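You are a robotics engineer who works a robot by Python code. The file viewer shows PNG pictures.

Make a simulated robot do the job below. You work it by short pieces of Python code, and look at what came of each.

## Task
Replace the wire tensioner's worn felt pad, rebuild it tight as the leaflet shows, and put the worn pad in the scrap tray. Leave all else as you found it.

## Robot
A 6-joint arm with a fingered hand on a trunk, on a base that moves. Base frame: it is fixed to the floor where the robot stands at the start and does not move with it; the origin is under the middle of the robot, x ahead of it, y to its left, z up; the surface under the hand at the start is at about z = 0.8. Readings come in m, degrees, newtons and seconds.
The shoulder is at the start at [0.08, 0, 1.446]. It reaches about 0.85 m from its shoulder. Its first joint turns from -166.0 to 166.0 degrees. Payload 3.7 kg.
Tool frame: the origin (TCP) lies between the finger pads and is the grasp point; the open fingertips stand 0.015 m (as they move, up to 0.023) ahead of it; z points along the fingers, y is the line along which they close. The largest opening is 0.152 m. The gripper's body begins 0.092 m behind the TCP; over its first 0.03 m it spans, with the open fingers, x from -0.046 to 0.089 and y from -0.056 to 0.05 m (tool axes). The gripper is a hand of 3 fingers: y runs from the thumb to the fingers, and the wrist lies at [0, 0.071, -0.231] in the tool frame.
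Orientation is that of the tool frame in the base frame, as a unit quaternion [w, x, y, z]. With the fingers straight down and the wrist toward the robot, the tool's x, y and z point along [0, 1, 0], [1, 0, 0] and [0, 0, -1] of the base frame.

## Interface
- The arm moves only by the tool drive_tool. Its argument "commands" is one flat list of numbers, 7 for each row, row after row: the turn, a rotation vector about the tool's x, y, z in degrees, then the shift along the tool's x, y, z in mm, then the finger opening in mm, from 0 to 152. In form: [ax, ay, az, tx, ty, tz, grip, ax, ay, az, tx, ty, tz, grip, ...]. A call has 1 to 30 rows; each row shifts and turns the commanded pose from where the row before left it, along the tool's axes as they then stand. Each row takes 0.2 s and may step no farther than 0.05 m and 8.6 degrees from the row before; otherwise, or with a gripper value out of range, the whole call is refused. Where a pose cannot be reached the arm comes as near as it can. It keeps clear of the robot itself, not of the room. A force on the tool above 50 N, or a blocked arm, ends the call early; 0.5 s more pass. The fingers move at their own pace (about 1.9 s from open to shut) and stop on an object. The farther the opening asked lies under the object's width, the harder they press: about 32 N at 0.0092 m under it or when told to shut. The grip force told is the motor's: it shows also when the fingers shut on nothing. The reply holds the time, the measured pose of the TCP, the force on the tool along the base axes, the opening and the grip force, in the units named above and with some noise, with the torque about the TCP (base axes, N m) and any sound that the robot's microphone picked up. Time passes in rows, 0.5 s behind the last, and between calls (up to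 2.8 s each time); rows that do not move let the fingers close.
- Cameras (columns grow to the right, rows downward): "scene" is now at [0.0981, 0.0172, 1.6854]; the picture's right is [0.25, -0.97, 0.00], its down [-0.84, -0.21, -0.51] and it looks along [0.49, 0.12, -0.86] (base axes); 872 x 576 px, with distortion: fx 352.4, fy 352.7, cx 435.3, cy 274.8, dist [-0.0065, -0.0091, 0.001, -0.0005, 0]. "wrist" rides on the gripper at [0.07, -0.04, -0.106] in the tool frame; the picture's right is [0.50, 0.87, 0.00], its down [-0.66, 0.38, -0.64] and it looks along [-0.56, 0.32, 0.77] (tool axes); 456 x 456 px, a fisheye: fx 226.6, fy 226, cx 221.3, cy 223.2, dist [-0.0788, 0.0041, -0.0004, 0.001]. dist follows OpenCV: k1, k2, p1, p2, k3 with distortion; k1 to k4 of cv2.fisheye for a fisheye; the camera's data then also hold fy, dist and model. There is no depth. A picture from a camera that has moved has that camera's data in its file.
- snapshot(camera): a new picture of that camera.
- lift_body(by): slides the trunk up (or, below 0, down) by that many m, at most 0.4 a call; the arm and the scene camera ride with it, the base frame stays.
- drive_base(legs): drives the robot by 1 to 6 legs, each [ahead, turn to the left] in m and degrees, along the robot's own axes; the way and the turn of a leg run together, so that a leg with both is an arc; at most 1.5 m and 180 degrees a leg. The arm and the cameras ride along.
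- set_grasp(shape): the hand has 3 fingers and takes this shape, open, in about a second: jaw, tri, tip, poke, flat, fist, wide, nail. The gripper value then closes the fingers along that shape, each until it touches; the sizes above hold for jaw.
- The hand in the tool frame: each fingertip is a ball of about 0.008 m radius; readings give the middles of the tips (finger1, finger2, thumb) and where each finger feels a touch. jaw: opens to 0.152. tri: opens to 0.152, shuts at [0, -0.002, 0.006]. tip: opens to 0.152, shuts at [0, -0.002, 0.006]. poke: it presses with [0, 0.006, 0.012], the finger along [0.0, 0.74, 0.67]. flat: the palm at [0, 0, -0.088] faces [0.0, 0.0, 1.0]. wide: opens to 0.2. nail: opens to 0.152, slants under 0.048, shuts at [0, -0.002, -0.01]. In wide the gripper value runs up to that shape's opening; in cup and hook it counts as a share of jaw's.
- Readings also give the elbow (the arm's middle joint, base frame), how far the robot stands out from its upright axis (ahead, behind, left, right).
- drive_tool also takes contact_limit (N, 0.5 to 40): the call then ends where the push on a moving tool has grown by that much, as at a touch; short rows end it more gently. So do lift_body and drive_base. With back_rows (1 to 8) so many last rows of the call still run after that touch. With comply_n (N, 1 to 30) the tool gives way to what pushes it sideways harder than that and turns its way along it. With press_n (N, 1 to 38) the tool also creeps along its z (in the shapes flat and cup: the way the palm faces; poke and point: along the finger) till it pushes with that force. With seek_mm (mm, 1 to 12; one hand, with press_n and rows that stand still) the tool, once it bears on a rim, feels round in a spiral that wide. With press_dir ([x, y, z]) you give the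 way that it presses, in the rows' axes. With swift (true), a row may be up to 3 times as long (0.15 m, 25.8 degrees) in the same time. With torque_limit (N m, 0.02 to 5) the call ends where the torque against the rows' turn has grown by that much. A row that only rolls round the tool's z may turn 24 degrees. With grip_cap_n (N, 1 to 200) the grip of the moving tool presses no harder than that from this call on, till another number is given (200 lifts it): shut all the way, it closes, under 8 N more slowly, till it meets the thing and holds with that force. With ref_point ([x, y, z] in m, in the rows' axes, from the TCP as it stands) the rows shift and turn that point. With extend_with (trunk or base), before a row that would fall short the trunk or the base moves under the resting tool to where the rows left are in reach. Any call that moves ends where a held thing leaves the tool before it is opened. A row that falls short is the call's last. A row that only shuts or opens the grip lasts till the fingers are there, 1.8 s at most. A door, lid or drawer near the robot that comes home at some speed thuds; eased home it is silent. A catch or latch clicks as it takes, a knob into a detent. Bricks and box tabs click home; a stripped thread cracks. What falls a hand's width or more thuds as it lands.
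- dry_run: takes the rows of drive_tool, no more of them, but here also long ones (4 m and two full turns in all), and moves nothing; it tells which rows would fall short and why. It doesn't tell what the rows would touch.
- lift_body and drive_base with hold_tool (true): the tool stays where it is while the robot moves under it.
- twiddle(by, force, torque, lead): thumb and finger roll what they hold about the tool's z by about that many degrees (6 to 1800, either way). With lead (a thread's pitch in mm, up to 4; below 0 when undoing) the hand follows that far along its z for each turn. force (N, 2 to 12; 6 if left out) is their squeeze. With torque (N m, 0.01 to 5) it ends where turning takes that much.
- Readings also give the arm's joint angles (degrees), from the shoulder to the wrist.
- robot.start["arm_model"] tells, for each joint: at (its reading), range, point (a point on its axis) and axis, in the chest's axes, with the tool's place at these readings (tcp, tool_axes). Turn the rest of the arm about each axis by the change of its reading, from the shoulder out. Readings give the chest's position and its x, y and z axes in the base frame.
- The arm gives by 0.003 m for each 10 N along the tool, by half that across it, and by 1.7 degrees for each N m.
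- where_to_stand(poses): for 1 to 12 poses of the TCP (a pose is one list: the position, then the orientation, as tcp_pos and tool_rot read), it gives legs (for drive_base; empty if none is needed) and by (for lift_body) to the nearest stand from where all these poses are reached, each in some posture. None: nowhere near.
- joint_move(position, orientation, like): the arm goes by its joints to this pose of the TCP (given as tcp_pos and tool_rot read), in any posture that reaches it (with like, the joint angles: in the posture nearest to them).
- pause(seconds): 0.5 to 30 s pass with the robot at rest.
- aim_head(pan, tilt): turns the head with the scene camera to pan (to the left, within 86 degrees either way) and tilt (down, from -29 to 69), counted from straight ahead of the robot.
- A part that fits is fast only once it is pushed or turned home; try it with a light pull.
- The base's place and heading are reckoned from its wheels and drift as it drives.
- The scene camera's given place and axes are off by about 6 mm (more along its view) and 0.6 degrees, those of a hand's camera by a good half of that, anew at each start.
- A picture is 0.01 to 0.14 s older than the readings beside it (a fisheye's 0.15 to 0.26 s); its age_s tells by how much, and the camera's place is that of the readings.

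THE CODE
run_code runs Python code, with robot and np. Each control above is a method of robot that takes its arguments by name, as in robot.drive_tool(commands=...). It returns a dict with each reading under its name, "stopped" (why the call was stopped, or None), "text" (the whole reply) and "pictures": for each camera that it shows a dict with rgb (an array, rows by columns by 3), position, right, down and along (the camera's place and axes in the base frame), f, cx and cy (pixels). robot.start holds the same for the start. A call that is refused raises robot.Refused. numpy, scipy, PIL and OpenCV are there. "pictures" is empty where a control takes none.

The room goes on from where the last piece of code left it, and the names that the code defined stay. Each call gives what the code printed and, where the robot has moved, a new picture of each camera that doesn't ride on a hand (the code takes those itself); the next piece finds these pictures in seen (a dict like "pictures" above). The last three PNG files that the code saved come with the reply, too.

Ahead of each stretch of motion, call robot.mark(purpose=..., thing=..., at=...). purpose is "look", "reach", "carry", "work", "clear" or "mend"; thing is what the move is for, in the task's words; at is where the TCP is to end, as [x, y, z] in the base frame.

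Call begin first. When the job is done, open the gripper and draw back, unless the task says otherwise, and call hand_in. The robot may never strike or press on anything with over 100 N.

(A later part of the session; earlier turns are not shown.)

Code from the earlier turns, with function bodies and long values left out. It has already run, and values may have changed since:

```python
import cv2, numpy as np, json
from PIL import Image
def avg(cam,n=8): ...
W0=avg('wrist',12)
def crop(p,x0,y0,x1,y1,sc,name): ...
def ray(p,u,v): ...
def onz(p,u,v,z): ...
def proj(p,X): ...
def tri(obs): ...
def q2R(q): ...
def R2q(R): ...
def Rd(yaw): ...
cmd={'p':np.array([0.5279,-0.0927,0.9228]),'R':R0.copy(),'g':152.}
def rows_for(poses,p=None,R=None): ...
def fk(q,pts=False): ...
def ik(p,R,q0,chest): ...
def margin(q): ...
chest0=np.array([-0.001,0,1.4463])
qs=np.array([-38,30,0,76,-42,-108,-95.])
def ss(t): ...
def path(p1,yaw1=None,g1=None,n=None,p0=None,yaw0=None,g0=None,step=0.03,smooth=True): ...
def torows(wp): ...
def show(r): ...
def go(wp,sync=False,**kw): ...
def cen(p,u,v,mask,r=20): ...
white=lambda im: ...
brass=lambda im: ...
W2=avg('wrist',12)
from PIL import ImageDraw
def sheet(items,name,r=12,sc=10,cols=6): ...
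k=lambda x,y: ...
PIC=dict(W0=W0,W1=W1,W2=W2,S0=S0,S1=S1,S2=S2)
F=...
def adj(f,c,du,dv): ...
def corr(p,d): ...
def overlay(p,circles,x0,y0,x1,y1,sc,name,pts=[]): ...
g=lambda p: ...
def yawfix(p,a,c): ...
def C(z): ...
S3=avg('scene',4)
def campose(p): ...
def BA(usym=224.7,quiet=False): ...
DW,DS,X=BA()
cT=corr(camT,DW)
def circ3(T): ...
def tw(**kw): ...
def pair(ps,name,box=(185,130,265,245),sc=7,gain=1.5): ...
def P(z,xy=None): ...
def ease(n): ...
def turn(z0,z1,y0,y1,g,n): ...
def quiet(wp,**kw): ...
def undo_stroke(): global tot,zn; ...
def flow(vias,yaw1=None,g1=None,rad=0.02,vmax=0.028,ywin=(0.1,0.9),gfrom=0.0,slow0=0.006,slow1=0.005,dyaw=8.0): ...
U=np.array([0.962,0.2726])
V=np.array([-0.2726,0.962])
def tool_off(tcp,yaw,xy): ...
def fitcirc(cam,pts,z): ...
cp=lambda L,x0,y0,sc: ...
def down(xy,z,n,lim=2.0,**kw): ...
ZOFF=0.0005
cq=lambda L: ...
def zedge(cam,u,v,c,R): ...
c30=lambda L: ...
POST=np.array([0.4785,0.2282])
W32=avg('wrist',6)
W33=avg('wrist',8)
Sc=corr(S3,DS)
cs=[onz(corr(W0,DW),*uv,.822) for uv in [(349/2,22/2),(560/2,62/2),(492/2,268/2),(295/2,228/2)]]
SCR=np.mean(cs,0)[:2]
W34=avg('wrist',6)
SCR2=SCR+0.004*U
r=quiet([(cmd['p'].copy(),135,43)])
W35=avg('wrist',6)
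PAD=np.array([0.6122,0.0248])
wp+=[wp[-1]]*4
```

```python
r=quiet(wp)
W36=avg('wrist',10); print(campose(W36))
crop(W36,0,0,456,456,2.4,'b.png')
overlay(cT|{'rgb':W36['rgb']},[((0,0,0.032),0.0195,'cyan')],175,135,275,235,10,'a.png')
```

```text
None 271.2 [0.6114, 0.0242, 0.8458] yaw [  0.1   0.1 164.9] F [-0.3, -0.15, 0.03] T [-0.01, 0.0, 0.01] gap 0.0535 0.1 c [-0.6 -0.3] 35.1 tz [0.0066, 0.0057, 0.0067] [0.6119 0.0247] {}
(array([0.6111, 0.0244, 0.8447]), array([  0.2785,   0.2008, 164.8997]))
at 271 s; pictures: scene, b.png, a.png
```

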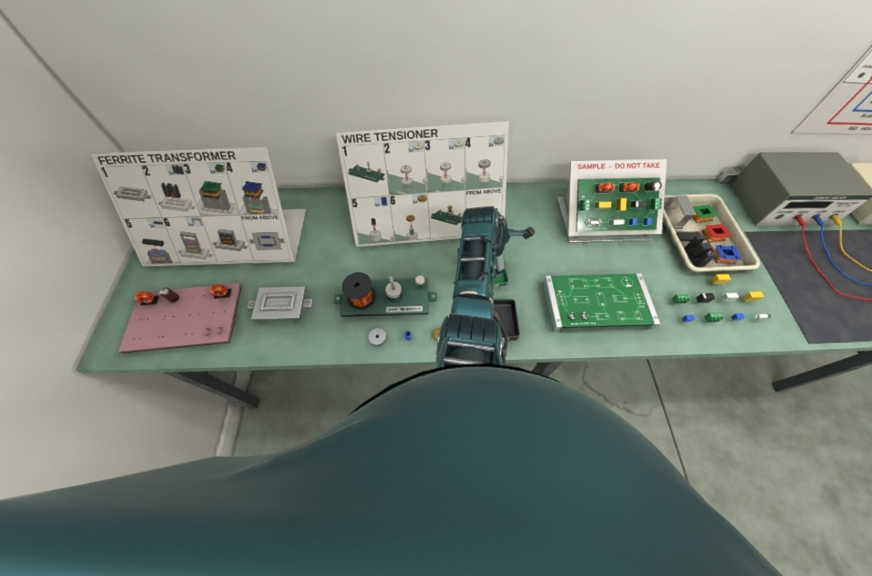

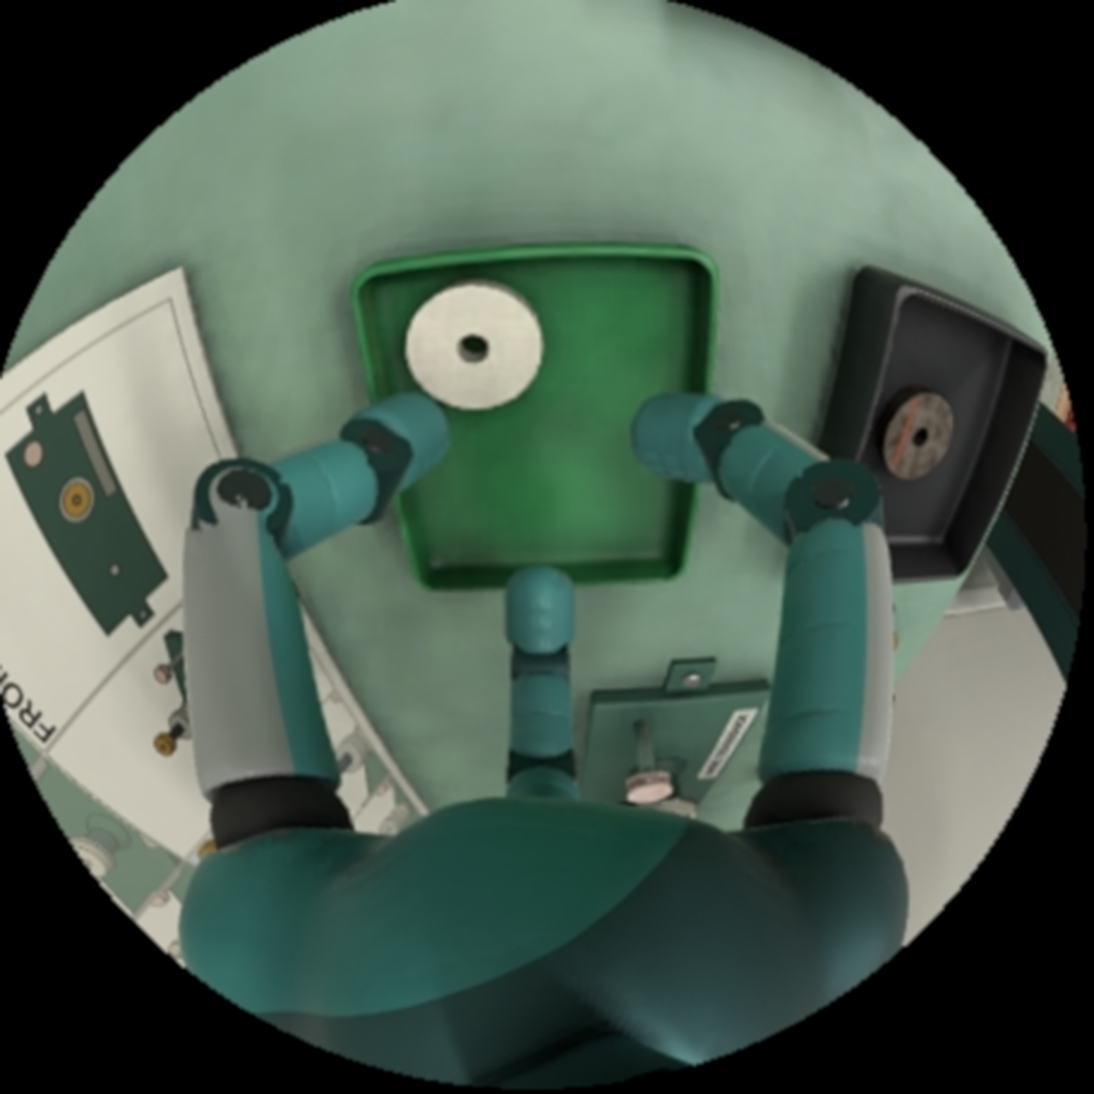

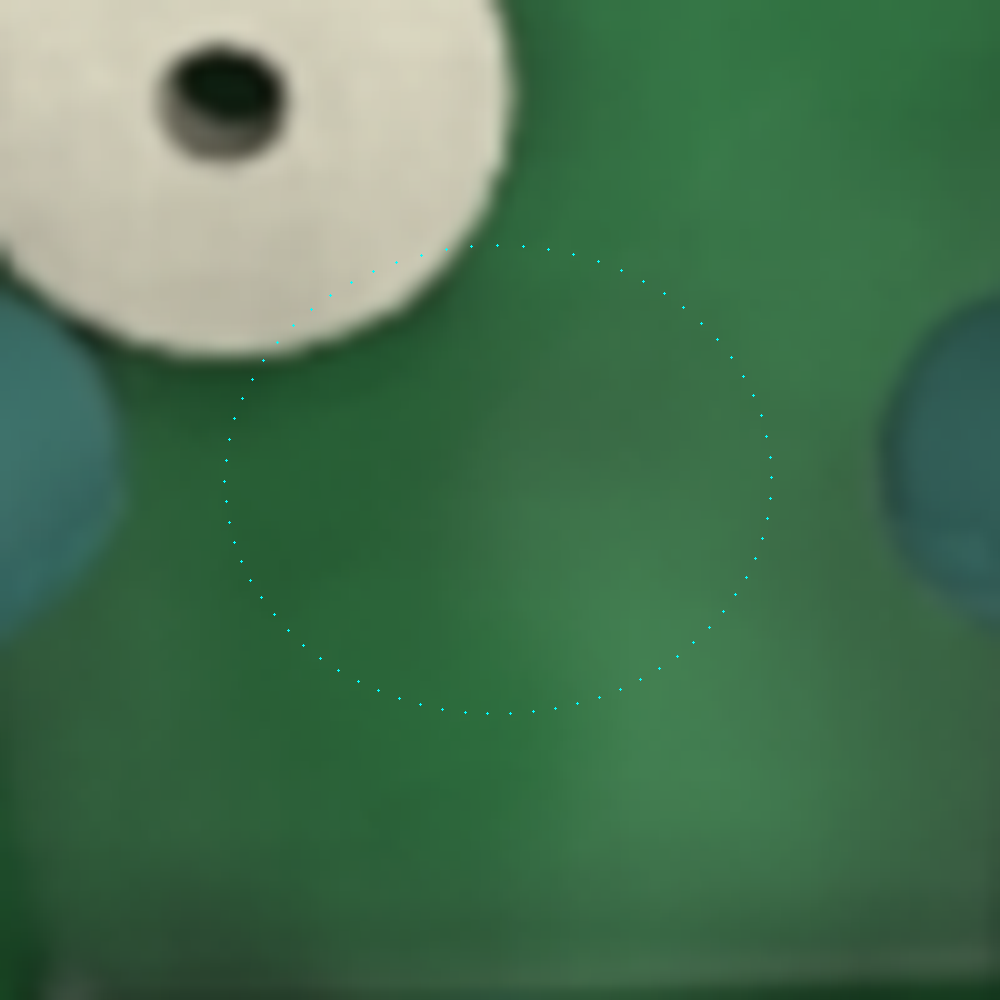

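```python
Pw=corr(W36,DW)
def uvz(X): return np.array([X[:2]@U,X[:2]@V,X[2]])
ep=cen(W36,197,135,lambda im:(im[...,0]>140)&(im[...,2]>125)&(im[...,0]>im[...,1]*0.95)); print(ep)
im=W36['rgb'].astype(float); m=((im[...,0]>125)&(im[...,0]>im[...,1]*0.95)).astype(np.uint8); m[:100]=0;m[180:]=0;m[:,:160]=0;m[:,235:]=0
cn=max(cv2.findContours(m,cv2.RETR_EXTERNAL,cv2.CHAIN_APPROX_NONE)[0],key=len)[:,0,:]
for z in (0.810,0.813,0.816):
    c,rr=fitcirc(Pw,cn,z); print(z,c,rr*2000+0.7,uvz(np.r_[c,z]))
print('old',uvz(np.array([0.6125,0.024,0.811])))
# rim corners in W2 and W36
G={'far right':(k(149,245),k(352,272)),'near right':(k(268,112),k(718,252)),'near left':(k(401,262),k(685,580)),'far left':(k(266,382),k(420,590))}
for nm,(a,b) in G.items():
    X_,e=tri([(corr(W2,DW),*a),(Pw,*b)]); print(nm,uvz(X_),e)
# top-down rectified views
def ortho(p,z,u0,u1,v0,v1,res=0.0002):
    us=np.arange(u1,u0,-res); vs=np.arange(v1,v0,-res); UU,VV=np.meshgrid(us,vs,indexing='ij')
    XY=UU[...,None]*U+VV[...,None]*V; d=np.dstack([XY,np.full(UU.shape,z)])-p['position']
    cx_,cy_,cz_=d@p['right'],d@p['down'],d@p['along']; r_=np.hypot(cx_,cy_); th=np.arctan2(r_,cz_); kk=p['dist']
    rd=th*(1+kk[0]*th**2+kk[1]*th**4+kk[2]*th**6+kk[3]*th**8)
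    o=cv2.remap(p['rgb'],(p['cx']+p['f']*rd*cx_/r_).astype(np.float32),(p['cy']+p['fy']*rd*cy_/r_).astype(np.float32),cv2.INTER_CUBIC)
    I=Image.fromarray(o); dr=ImageDraw.Draw(I)
    for u in np.arange(np.ceil(u0*100),u1*100): y=(u1-u/100)/res; dr.line([(0,y),(12,y)],fill='yellow'); dr.text((14,y-5),f"{u/100:.2f}",fill='yellow')
    for v in np.arange(np.ceil(v0*100),v1*100): x=(v1-v/100)/res; dr.line([(x,0),(x,12)],fill='yellow'); dr.text((x-12,14),f"{v/100:.2f}",fill='yellow')
    return I
ortho(Pw,0.814,0.53,0.67,-0.22,-0.06).save('a.png'); ortho(corr(W2,DW),0.814,0.53,0.67,-0.22,-0.06).save('b.png')
crop(W36,140,90,250,190,10,'c.png')
```

```text
((197.1094207763672, 143.85800170898438), (50.379581451416016, 54.98562240600586), 87.82325744628906)
0.81 [0.6366 0.0005] 38.07551709212133 [ 0.6126 -0.1731  0.81  ]
0.813 [ 0.6366 -0.0006] 37.29201766492365 [ 0.6122 -0.1741  0.813 ]
0.816 [ 0.6365 -0.0017] 36.50851823775728 [ 0.6119 -0.1752  0.816 ]
old [ 0.5958 -0.1439  0.811 ]
far right [ 0.6457 -0.1988  0.8105] [array([ 0.37, -0.84]), array([-1.43,  1.12])]
near right [ 0.5478 -0.2019  0.8115] [array([ 0.27, -2.07]), array([-3.06,  2.48])]
near left [ 0.5429 -0.0882  0.8169] [array([ 0.26, -0.61]), array([-0.66,  0.49])]
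far left [ 0.6394 -0.0831  0.8144] [array([ 0.02, -0.03]), array([-0.03,  0.02])]
at 271 s; pictures: a.png, b.png, c.png
```

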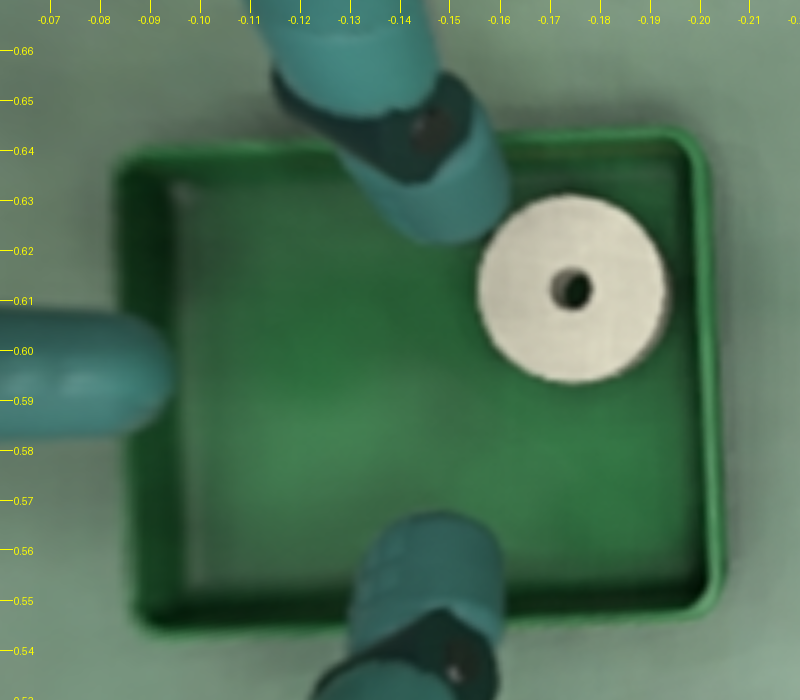

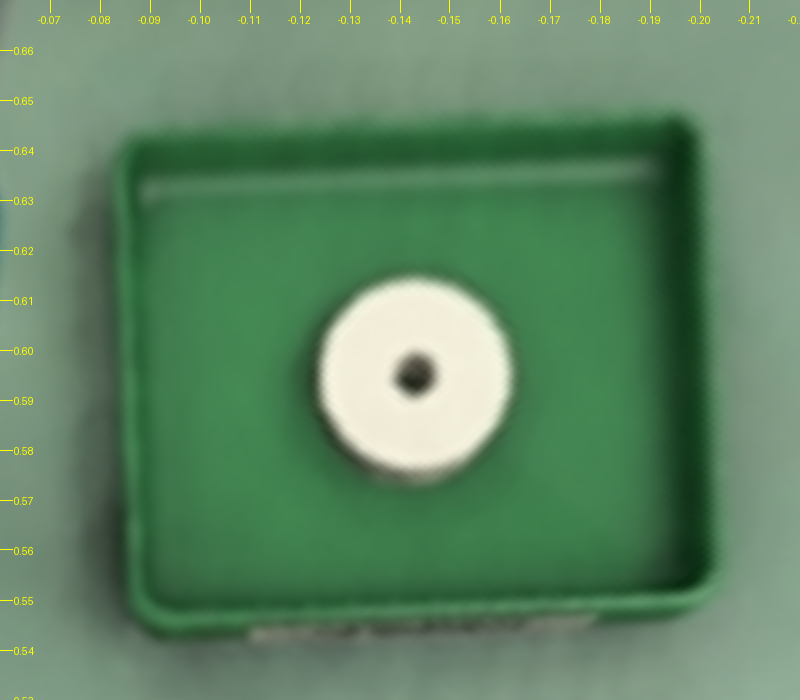

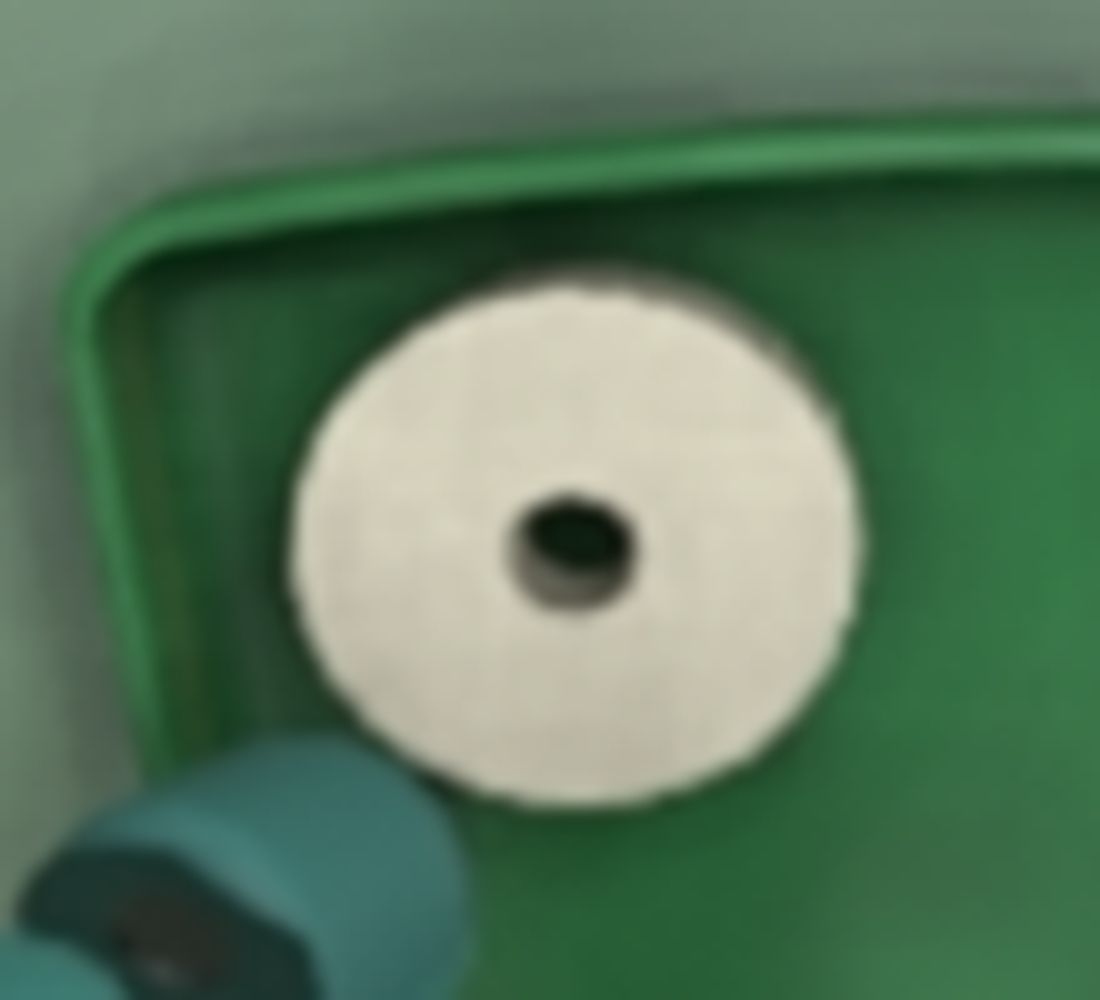

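```python
HOLE=np.array([0.6377,-0.0002])
HK=HOLE-(Rd(165)@np.array([0,-0.018,0]))[:2]; print(HK)
robot.mark(purpose='mend',thing="new felt pad",at=[*HK,0.824])
wp=flow([P(0.842,HK+0.2*(PAD-HK)),P(0.833,HK)],g1=20,vmax=0.012); wp+=[wp[-1]]*3
r=quiet(wp,contact_limit=3); print(r['fingertips'])
W37=avg('wrist',10); print(campose(W37))
def padfit(p,z,seed=None):
    im=p['rgb'].astype(float); m=((im[...,0]>120)&(im[...,0]>im[...,1]*0.95)&(im[...,2]>95)).astype(np.uint8); m[:90]=0;m[260:]=0;m[:,:140]=0;m[:,300:]=0
    return m
th=np.array(r['fingertips'][2])
overlay(cT|{'rgb':W37['rgb']},[(th,0.008,'red','ball'),((th[0],th[1],0.021),0.019,'cyan'),((th[0],th[1],0.021),0.0045,'cyan')],150,120,270,230,9,'a.png')
```

```text
[0.6203 0.0045]
None 273.1 [0.621, 0.0025, 0.8341] yaw [  0.1   0.2 164.9] F [0.39, 0.43, -0.21] T [0.01, -0.02, 0.01] gap 0.0201 0.0 c [0.1 0.3] 18.2 tz [0.0052, 0.0061, 0.0059] [0.6207 0.0025] {}
[[0.016, 0.0091, 0.0052], [-0.0162, 0.0083, 0.0061], [-0.0003, -0.0179, 0.0059]]
(array([0.6201, 0.0038, 0.8332]), array([  0.2014,   0.2451, 164.8049]))
at 273 s; pictures: scene, a.png
```

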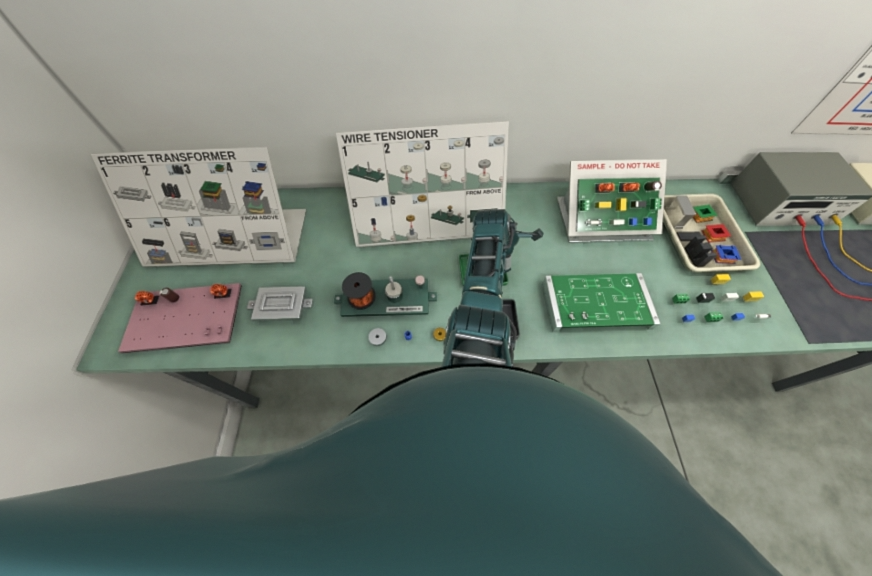

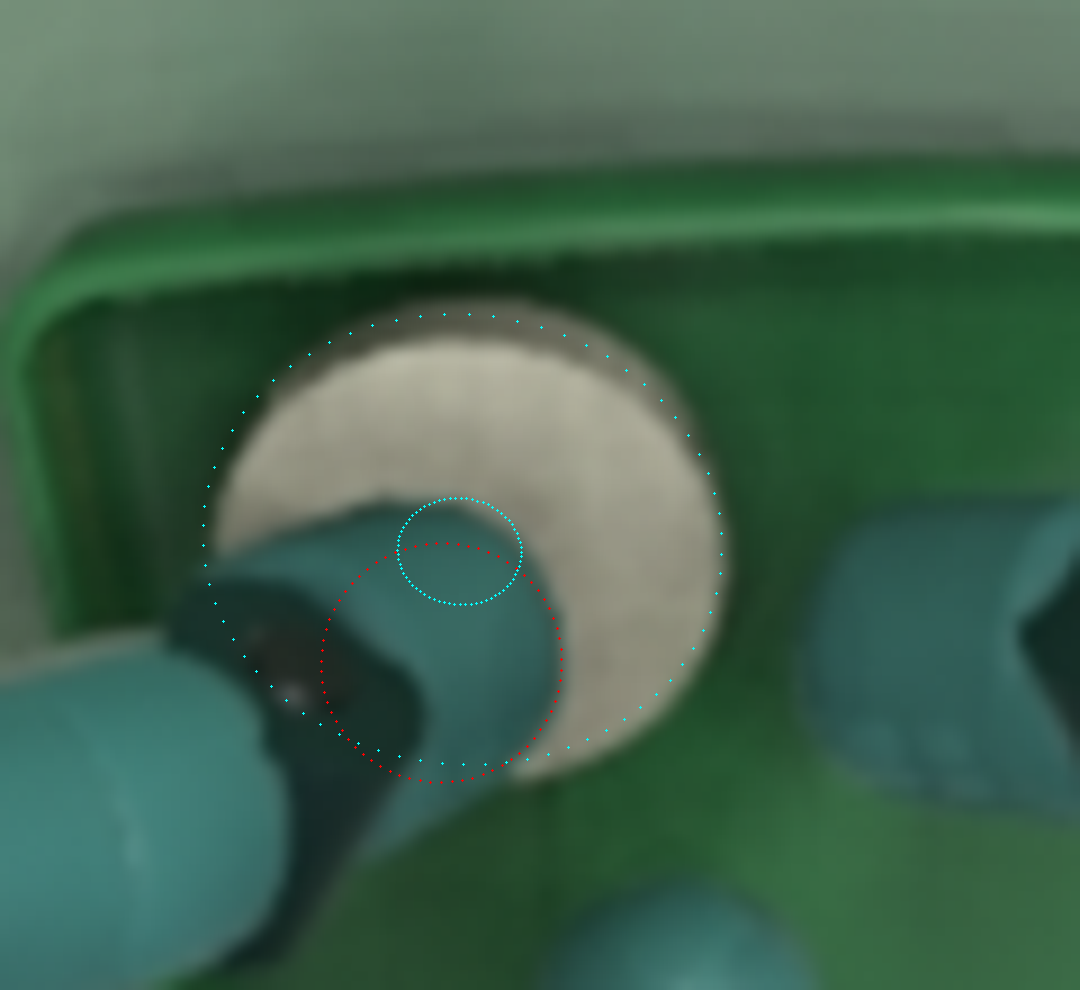

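```python
HK2=HK+0.0016*V-0.0006*U
wp=[(P(0.8305,HK2),165,20)]+path(P(0.8195,HK2),p0=P(0.8305,HK2),n=9,smooth=False)
r=quiet(wp,contact_limit=1.5); print(r['fingertips'],r.get('touch'))
if r['stopped']: cmd['p']=P(r['tcp_pos'][2]-ZOFF,HK2)
W38=avg('wrist',10); print(campose(W38))
crop(W38,150,120,270,230,9,'a.png')
```

```text
stopped in row 5: the force on the tool changed by as much as was asked; the commanded pose now lies on the row's line, as far along as the tool got 274.7 [0.6201, 0.0038, 0.8281] yaw [  0.1   0.2 164.9] F [0.2, 0.0, 0.7] T [0.03, 0.0, -0.04] gap 0.0201 0.1 c [0.1 0.3] 18.2 tz [0.0052, 0.0061, 0.0059] [0.6198 0.0038] {}
[[0.016, 0.0091, 0.0052], [-0.0162, 0.0083, 0.0061], [-0.0003, -0.0179, 0.0059]] [None, None, [0.0051, -0.0202, 0.016]]
(array([0.6203, 0.0047, 0.8276]), array([  0.2037,   0.112 , 164.8559]))
at 275 s; pictures: scene, a.png
```

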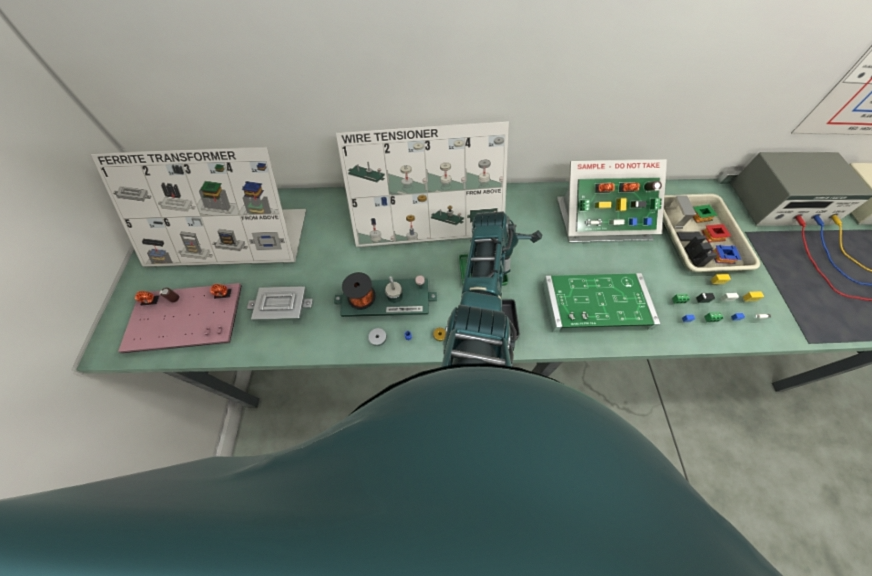

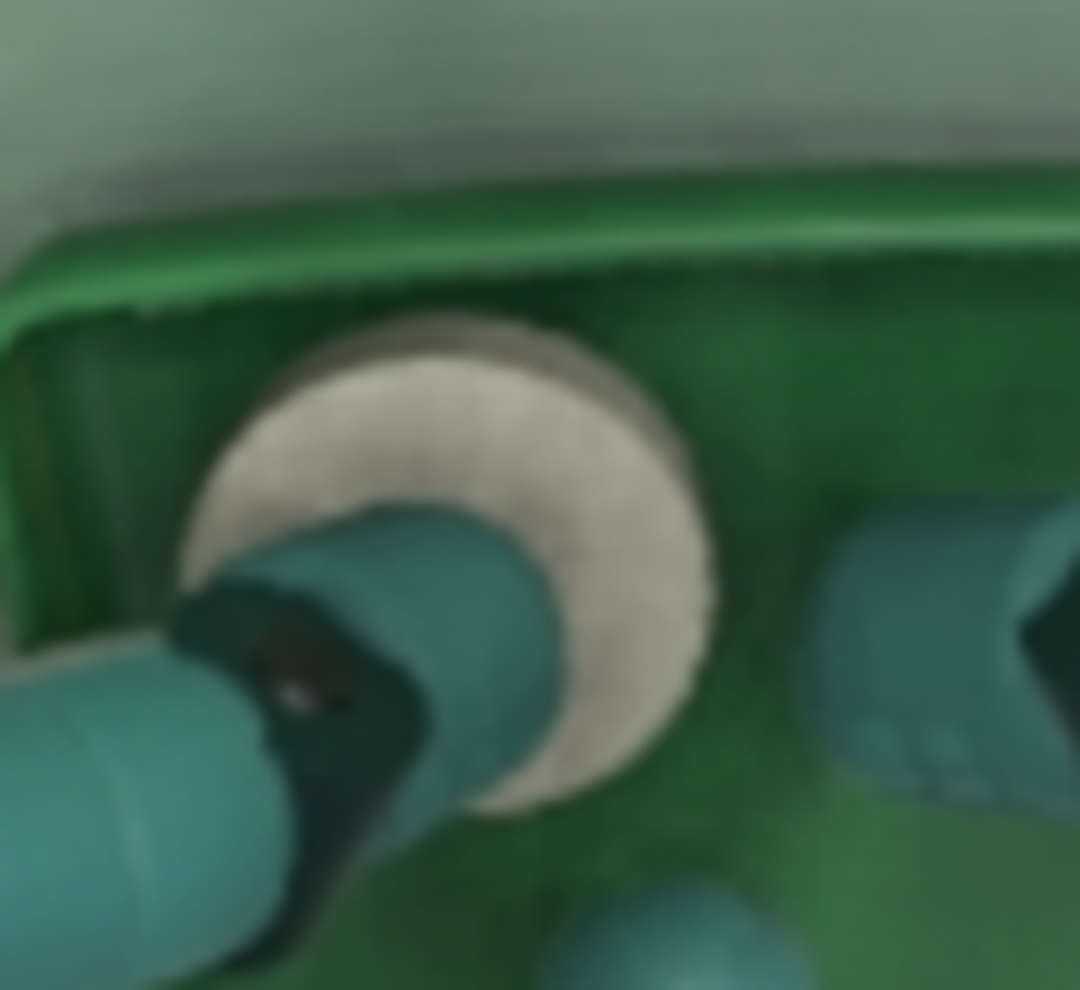

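```python
DR=-0.012*U+0.021*V
robot.mark(purpose='mend',thing="new felt pad",at=[*(HK2+DR),0.828])
z=cmd['p'][2]
wp=path(P(z,HK2+0.45*DR),n=4,smooth=False)
r=quiet(wp,press_n=1.0); print(r['text'].split('\n')[-3:],r.get('touch'))
W39=avg('wrist',10); print(campose(W39))
a=ortho(corr(W38,DW),0.814,0.57,0.67,-0.22,-0.10); b=ortho(corr(W39,DW),0.814,0.57,0.67,-0.22,-0.10)
im=Image.new('RGB',(a.width*2+4,a.height)); im.paste(a,(0,0)); im.paste(b,(a.width+4,0)); im.save('a.png')
```

```text
None 276.0 [0.611, 0.0114, 0.827] yaw [  0.1   0.2 164.9] F [-0.8, 0.2, 1.5] T [-0.05, 0.0, 0.01] gap 0.0202 0.0 c [0.1 0.3] 18.2 tz [0.0052, 0.0061, 0.0059] [0.6107 0.0114] {}
['chest position: [0.0003, -0.0004, 1.3881]', 'chest axes: [[1.0, 0.0, 0.0001], [0.0, 1.0, 0.0], [-0.0001, 0.0, 1.0]]', 'head pan, tilt: [14.2, 59.5]'] [None, None, [0.0003, -0.0194, 0.0165]]
(array([0.6105, 0.0129, 0.8274]), array([  0.1927,   0.2091, 164.8979]))
at 276 s; pictures: scene, a.png
```

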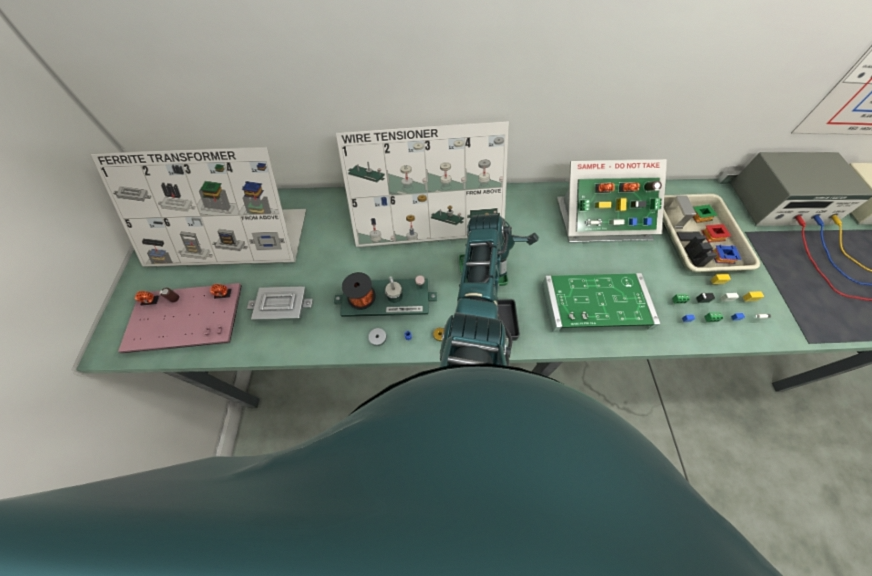

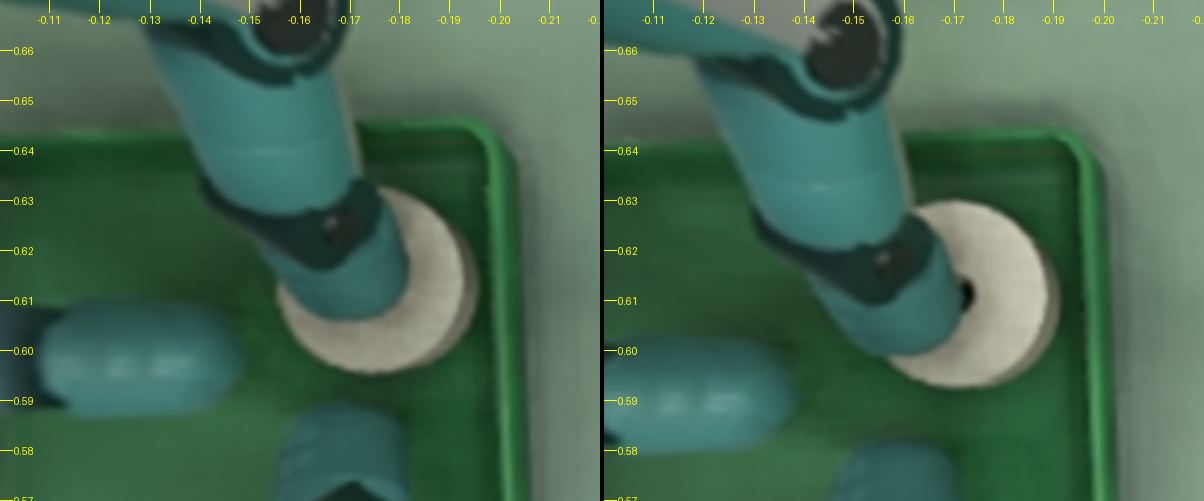

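```python
cmd['p'][2]=0.8267
TD=(Rd(165)@np.array([0,-1,0]))[:2]
PADC=HOLE+0.0016*V-0.0006*U+0.002*V-0.001*U
G=42; rG=G/2+8
HC=PADC+(0.024-rG/1000)*TD; print(PADC,HC,cmd['p'])
robot.mark(purpose='mend',thing="new felt pad",at=[*HC,0.824])
p0=cmd['p'].copy()
wp=[(P(0.831,p0[:2]),165,20),(P(0.835,p0[:2]+0.25*(HC-p0[:2])),165,20),(P(0.836,p0[:2]+0.7*(HC-p0[:2])),165,G),(P(0.835,HC),165,G)]+[(P(0.834,HC),165,G)]*4
r=quiet(wp); print(r['fingertips'])
W40=avg('wrist',10); print(campose(W40))
th=np.array(r['fingertips'][2])
overlay(cT|{'rgb':W40['rgb']},[((0,-0.005,0.0225),0.019,'cyan'),((0,-0.005,0.0225),0.0045,'cyan')],150,120,280,230,8,'a.png')
ortho(corr(W40,DW),0.814,0.55,0.67,-0.22,-0.10).save('b.png')
```

```text
[0.6352 0.0028] [0.6303 0.0041] [0.6115 0.0135 0.8267]
None 277.7 [0.6312, 0.0018, 0.8343] yaw [  0.1   0.2 164.9] F [0.17, -0.01, -0.13] T [-0.05, 0.01, 0.02] gap 0.0413 0.0 c [-0.3 -0.4] 28.6 tz [0.0059, 0.0064, 0.0061] [0.6317 0.0019] {}
[[0.0248, 0.0133, 0.0059], [-0.0243, 0.015, 0.0064], [0.0008, -0.029, 0.0061]]
(array([0.6301, 0.0019, 0.8338]), array([  0.1686,   0.2867, 164.7853]))
at 278 s; pictures: scene, a.png, b.png
```

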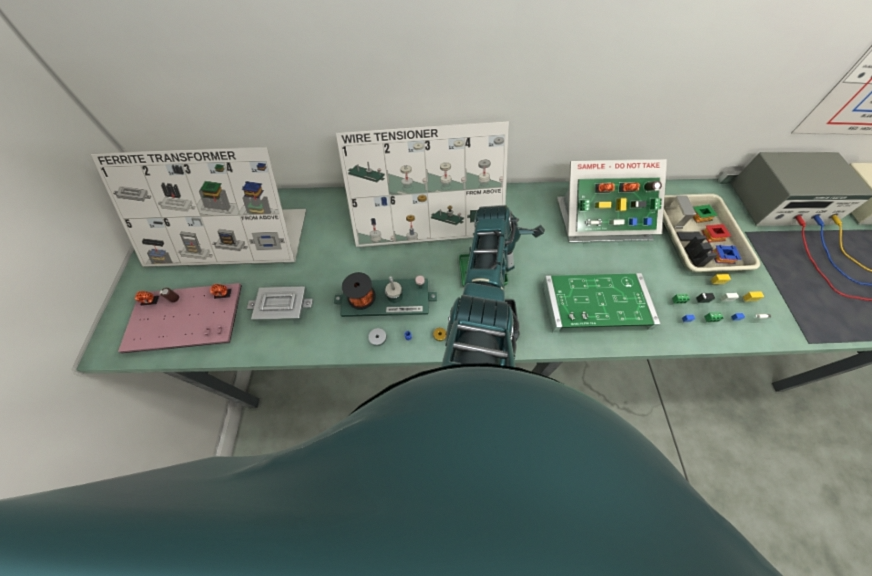

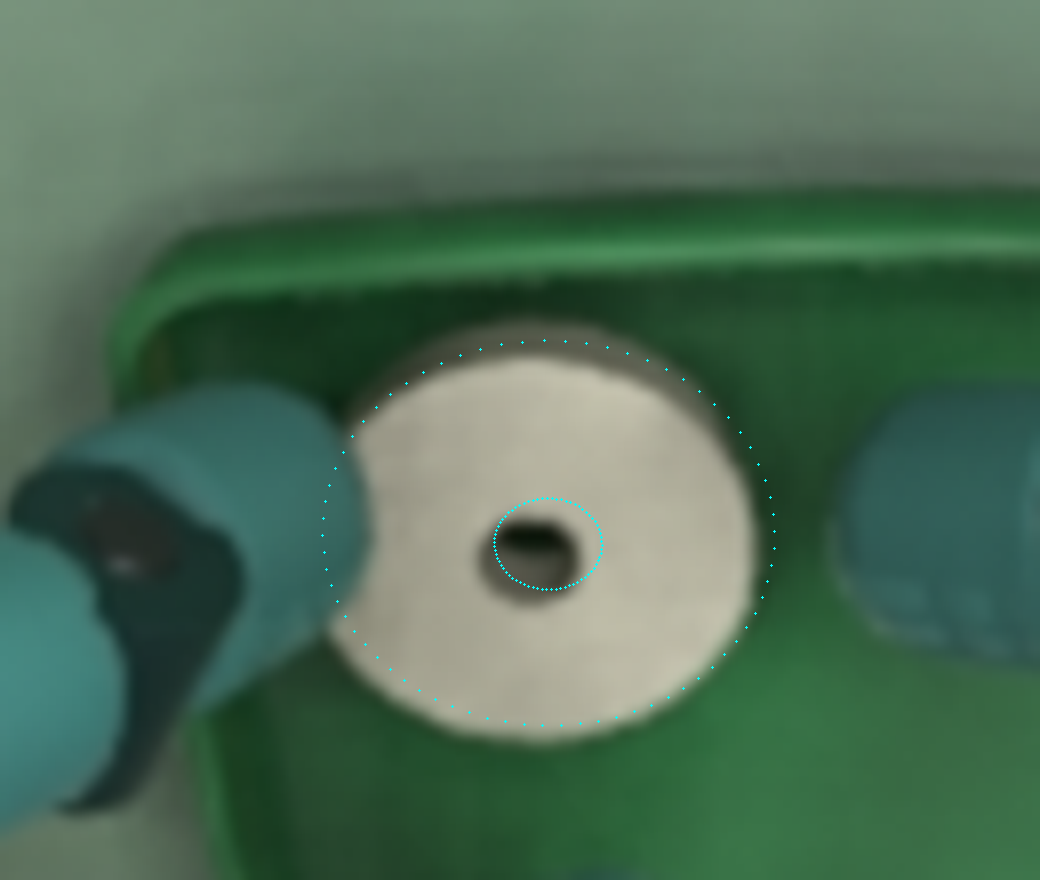

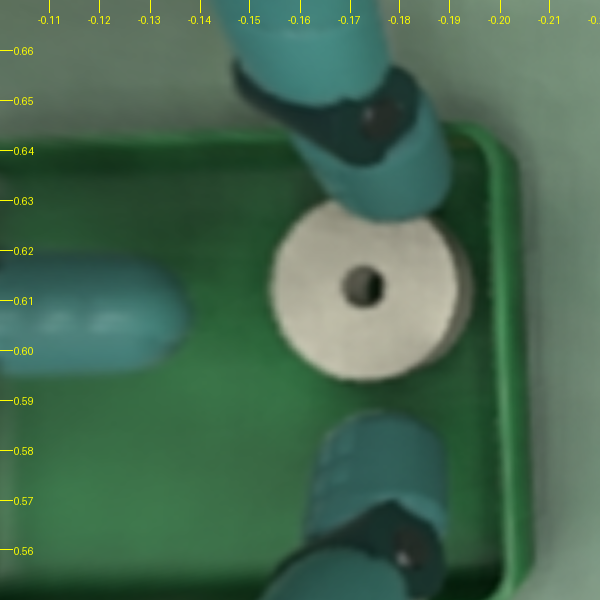

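```python
HC2=HC+0.0008*V+0.0003*U
wp=path(P(0.8232,HC2),n=6,smooth=False)
r=quiet(wp,contact_limit=2.0); print(r.get('touch'))
if r['stopped']: cmd['p']=P(r['tcp_pos'][2]-0.0003,HC2)
if cmd['p'][2]<0.8255:
    DR=0.020*(-0.68*U+0.73*V)
    wp=path(P(cmd['p'][2],HC2+DR),n=6); wp+=[wp[-1]]*2
    r=quiet(wp,contact_limit=3.0); print(r.get('touch'))
W41=avg('wrist',10); print(campose(W41))
crop(W41,150,120,280,250,8,'a.png')
ortho(corr(W41,DW),0.813,0.54,0.66,-0.22,-0.10).save('b.png')
```

```text
None 279.2 [0.6311, 0.0019, 0.8229] yaw [  0.2   0.  164.9] F [-0.5, -0.1, 0.4] T [-0.02, -0.01, 0.02] gap 0.0416 0.1 c [-0.3 -0.4] 28.6 tz [0.0059, 0.0064, 0.0061] [0.6316 0.002 ] {}
None
None 281.0 [0.6128, 0.0126, 0.8228] yaw [  0.2   0.  164.9] F [0.04, -0.08, 0.23] T [-0.03, -0.02, 0.01] gap 0.0416 0.0 c [-0.3 -0.4] 28.6 tz [0.0059, 0.0064, 0.0061] [0.6133 0.0127] {}
None
(array([0.612 , 0.0129, 0.8223]), array([  0.2256,   0.0935, 164.8854]))
at 281 s; pictures: scene, a.png, b.png
```

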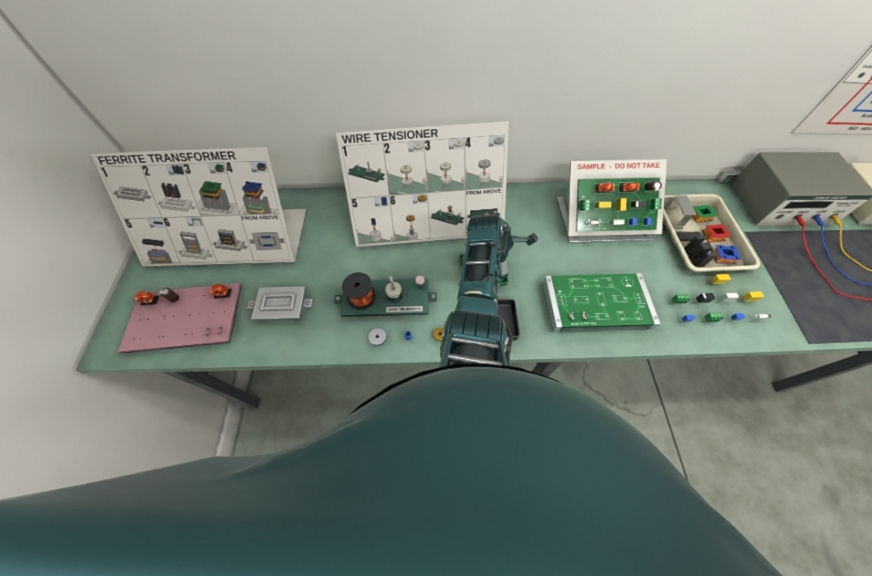

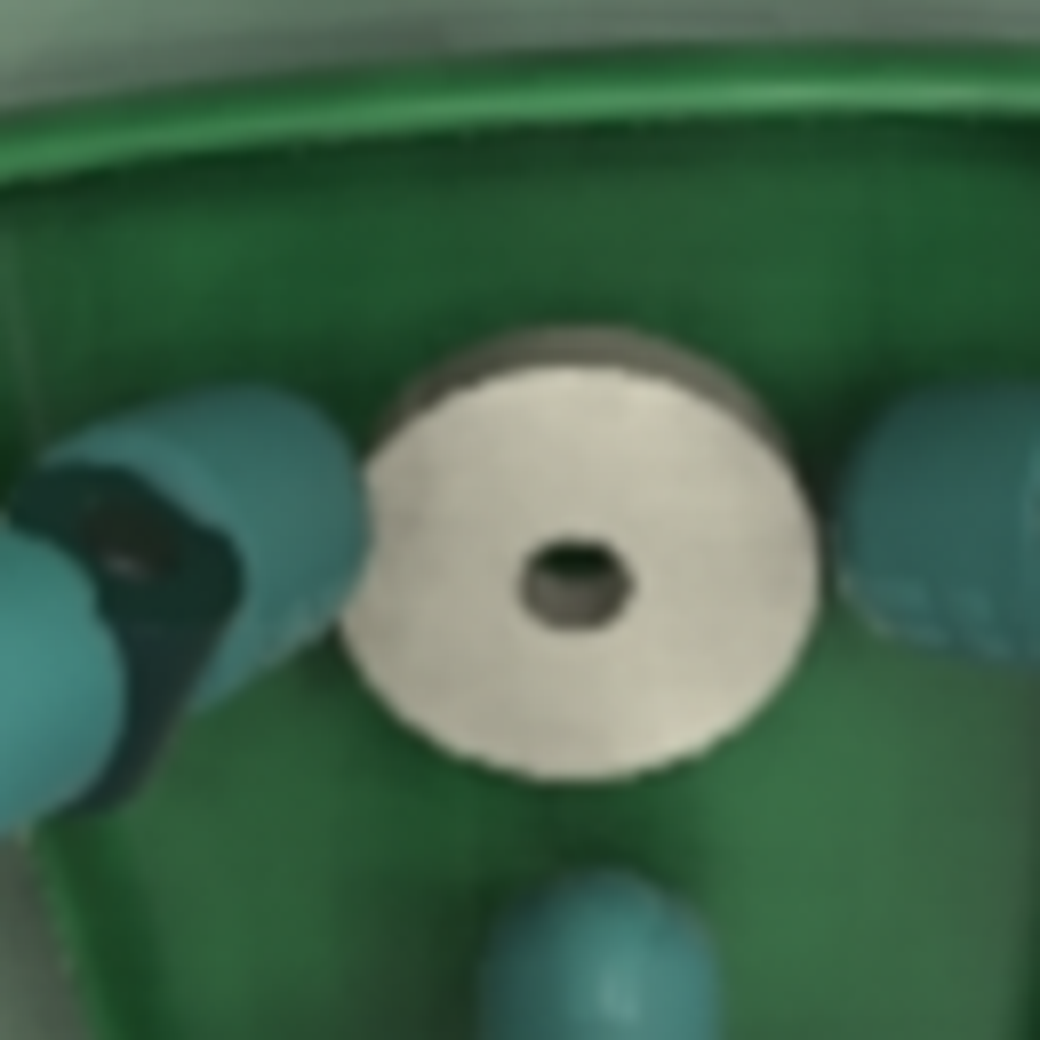

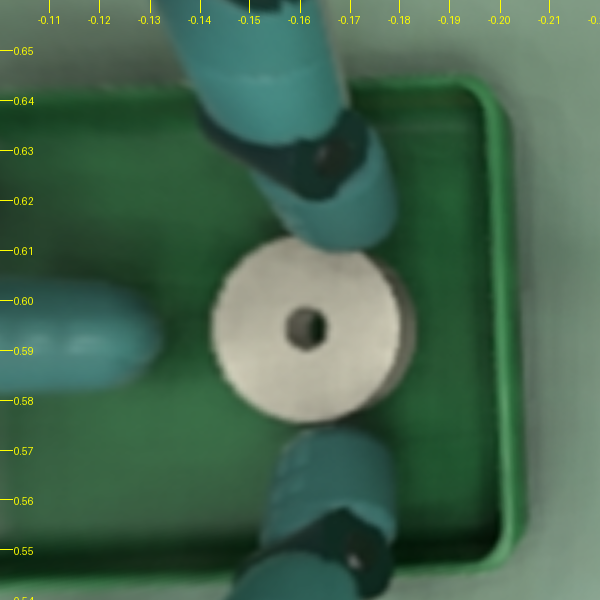

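```python
o=onz(cT,221.5,192.6,0.0105); print(o*1000)
PC=(cmd['p']+cmd['R']@np.r_[o[:2],0])[:2]; print(PC)
robot.mark(purpose='reach',thing="new felt pad",at=[*PC,0.820])
z=cmd['p'][2]; p0=cmd['p'][:2].copy()
wp=[(P(z,(p0+PC)/2),165,46),(P(z,PC),165,46)]+path(P(0.817,PC),p0=P(z,PC),g0=46,n=5,smooth=False)
r=quiet(wp,contact_limit=2.0); print(r.get('touch'))
if r['stopped']: cmd['p']=P(r['tcp_pos'][2]+0.0002,PC)
W42=avg('wrist',8)
r=quiet([(cmd['p'].copy(),165,26)]*2,grip_cap_n=6); print(r.get('touch'),r['fingertips'])
W43=avg('wrist',8); pair([W42,W43],'a.png',box=(180,155,270,245),sc=7,gain=1.1)
```

```text
[ 4.2482 -4.7465 10.5   ]
[0.6168 0.01  ]
stopped in row 7: the force on the tool changed by as much as was asked; the commanded pose now lies on the row's line, as far along as the tool got 283.0 [0.6169, 0.0066, 0.8196] yaw [  0.1   0.1 164.9] F [0.0, -0.6, 0.2] T [0.01, -0.01, 0.04] gap 0.0458 0.1 c [0.1 0. ] 31.2 tz [0.0055, 0.0057, 0.0058] [0.6168 0.0066] {}
None
None 284.4 [0.6168, 0.0066, 0.8196] yaw [  0.1   0.2 164.9] F [0.26, 0.08, 0.68] T [0.0, 0.0, -0.02] gap 0.0333 4.0 c [ 0.4 -1.3] 23.9 tz [0.0066, 0.0061, 0.0059] [0.6179 0.0059] {}
[[0.0161, 0.0092, 0.0078], [-0.0155, 0.0091, 0.0079], [0.001, -0.0188, 0.0074]] [[0.0206, 0.0115, 0.0066], [-0.0197, 0.0117, 0.0061], [0.0003, -0.0252, 0.0059]]
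at 284 s; pictures: scene, a.png
```

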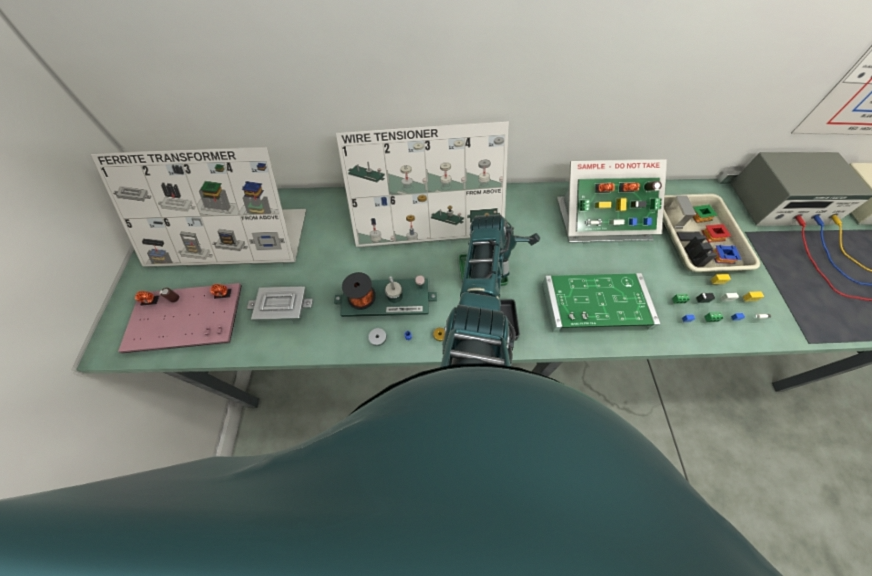

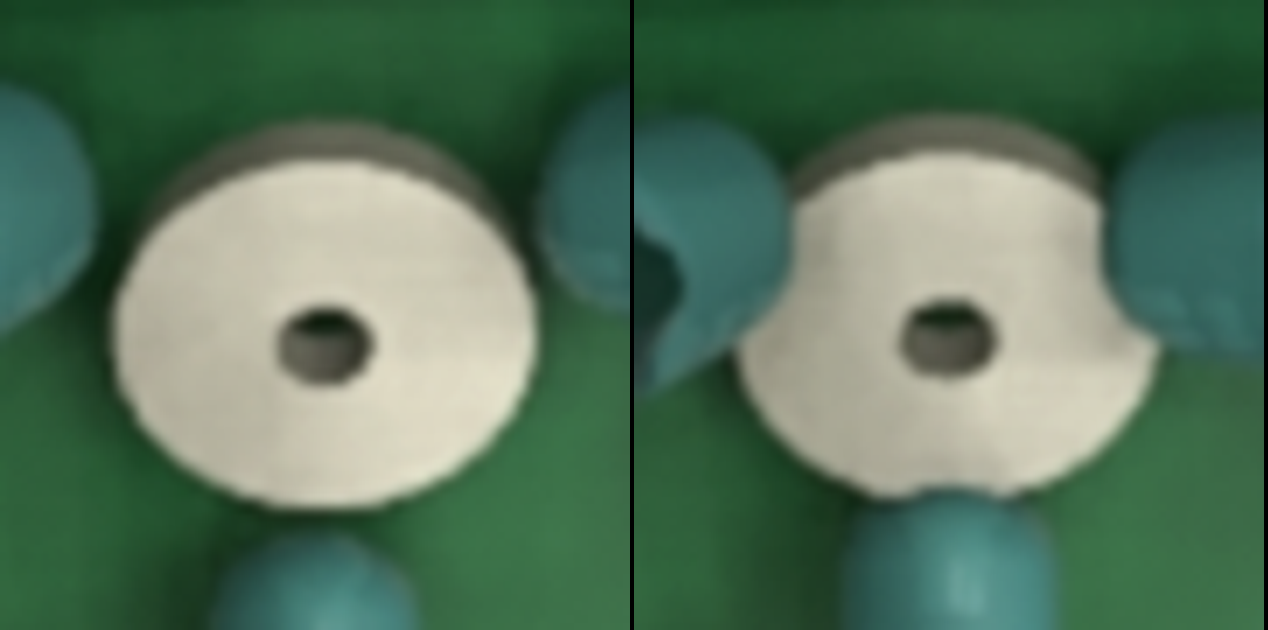

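```python
# re-base my commanded xy on what the robot reads
off=np.mean([np.array([0.6312,0.0018])-HC,np.array([0.6301,0.0019])-HC,np.array([0.6311,0.0019])-HC2,np.array([0.6128,0.0126])-(HC2+DR),np.array([0.612,0.0129])-(HC2+DR),np.array([0.6169,0.0066])-PC],0)
ref=np.mean([np.array([0.6114,0.0242])-PAD,np.array([0.6111,0.0244])-PAD,np.array([0.621,0.0025])-HK,np.array([0.6201,0.0038])-HK,np.array([0.6201,0.0038])-HK2,np.array([0.6203,0.0047])-HK2],0)
print(off,ref); cmd['p'][:2]+=off-ref
robot.mark(purpose='carry',thing="new felt pad",at=[*POST,0.874])
p0=cmd['p'][:2].copy()
wp=flow([P(0.875,p0),P(0.945,POST+0.45*(p0-POST)),P(0.945),P(0.930)],yaw1=135,rad=[0.03,0.04,0.012],vmax=0.028,slow0=0.004,slow1=0.004,ywin=(0.15,0.85)); wp+=[wp[-1]]*5
print(len(wp),robot.dry_run(commands=torows(wp))['text'])
r=quiet(wp); print(r.get('touch'))
W44=avg('wrist',12); print(campose(W44))
crop(W44,130,50,320,260,5,'a.png')
```

```text
[-0.0001 -0.0027] [ 0.0001 -0.0011]
23 every row is in reach
fingertips at the last pose, as now bent (base frame): [[0.456, 0.221, 0.923], [0.485, 0.25, 0.923], [0.497, 0.21, 0.923]]
None 289.5 [0.4768, 0.227, 0.9299] yaw [  0.3   0.2 135.2] F [-0.09, 0.06, -0.02] T [0.03, -0.01, 0.0] gap 0.0325 3.9 c [ 0.4 -1.3] 23.9 tz [0.0066, 0.0061, 0.0059] [0.4774 0.2258] {}
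[[0.0157, 0.009, 0.0093], [-0.015, 0.01, 0.0068], [0.001, -0.0192, 0.0077]]
(array([0.4762, 0.2284, 0.9298]), array([  0.2817,   0.1468, 134.9961]))
at 289 s; pictures: scene, a.png
```

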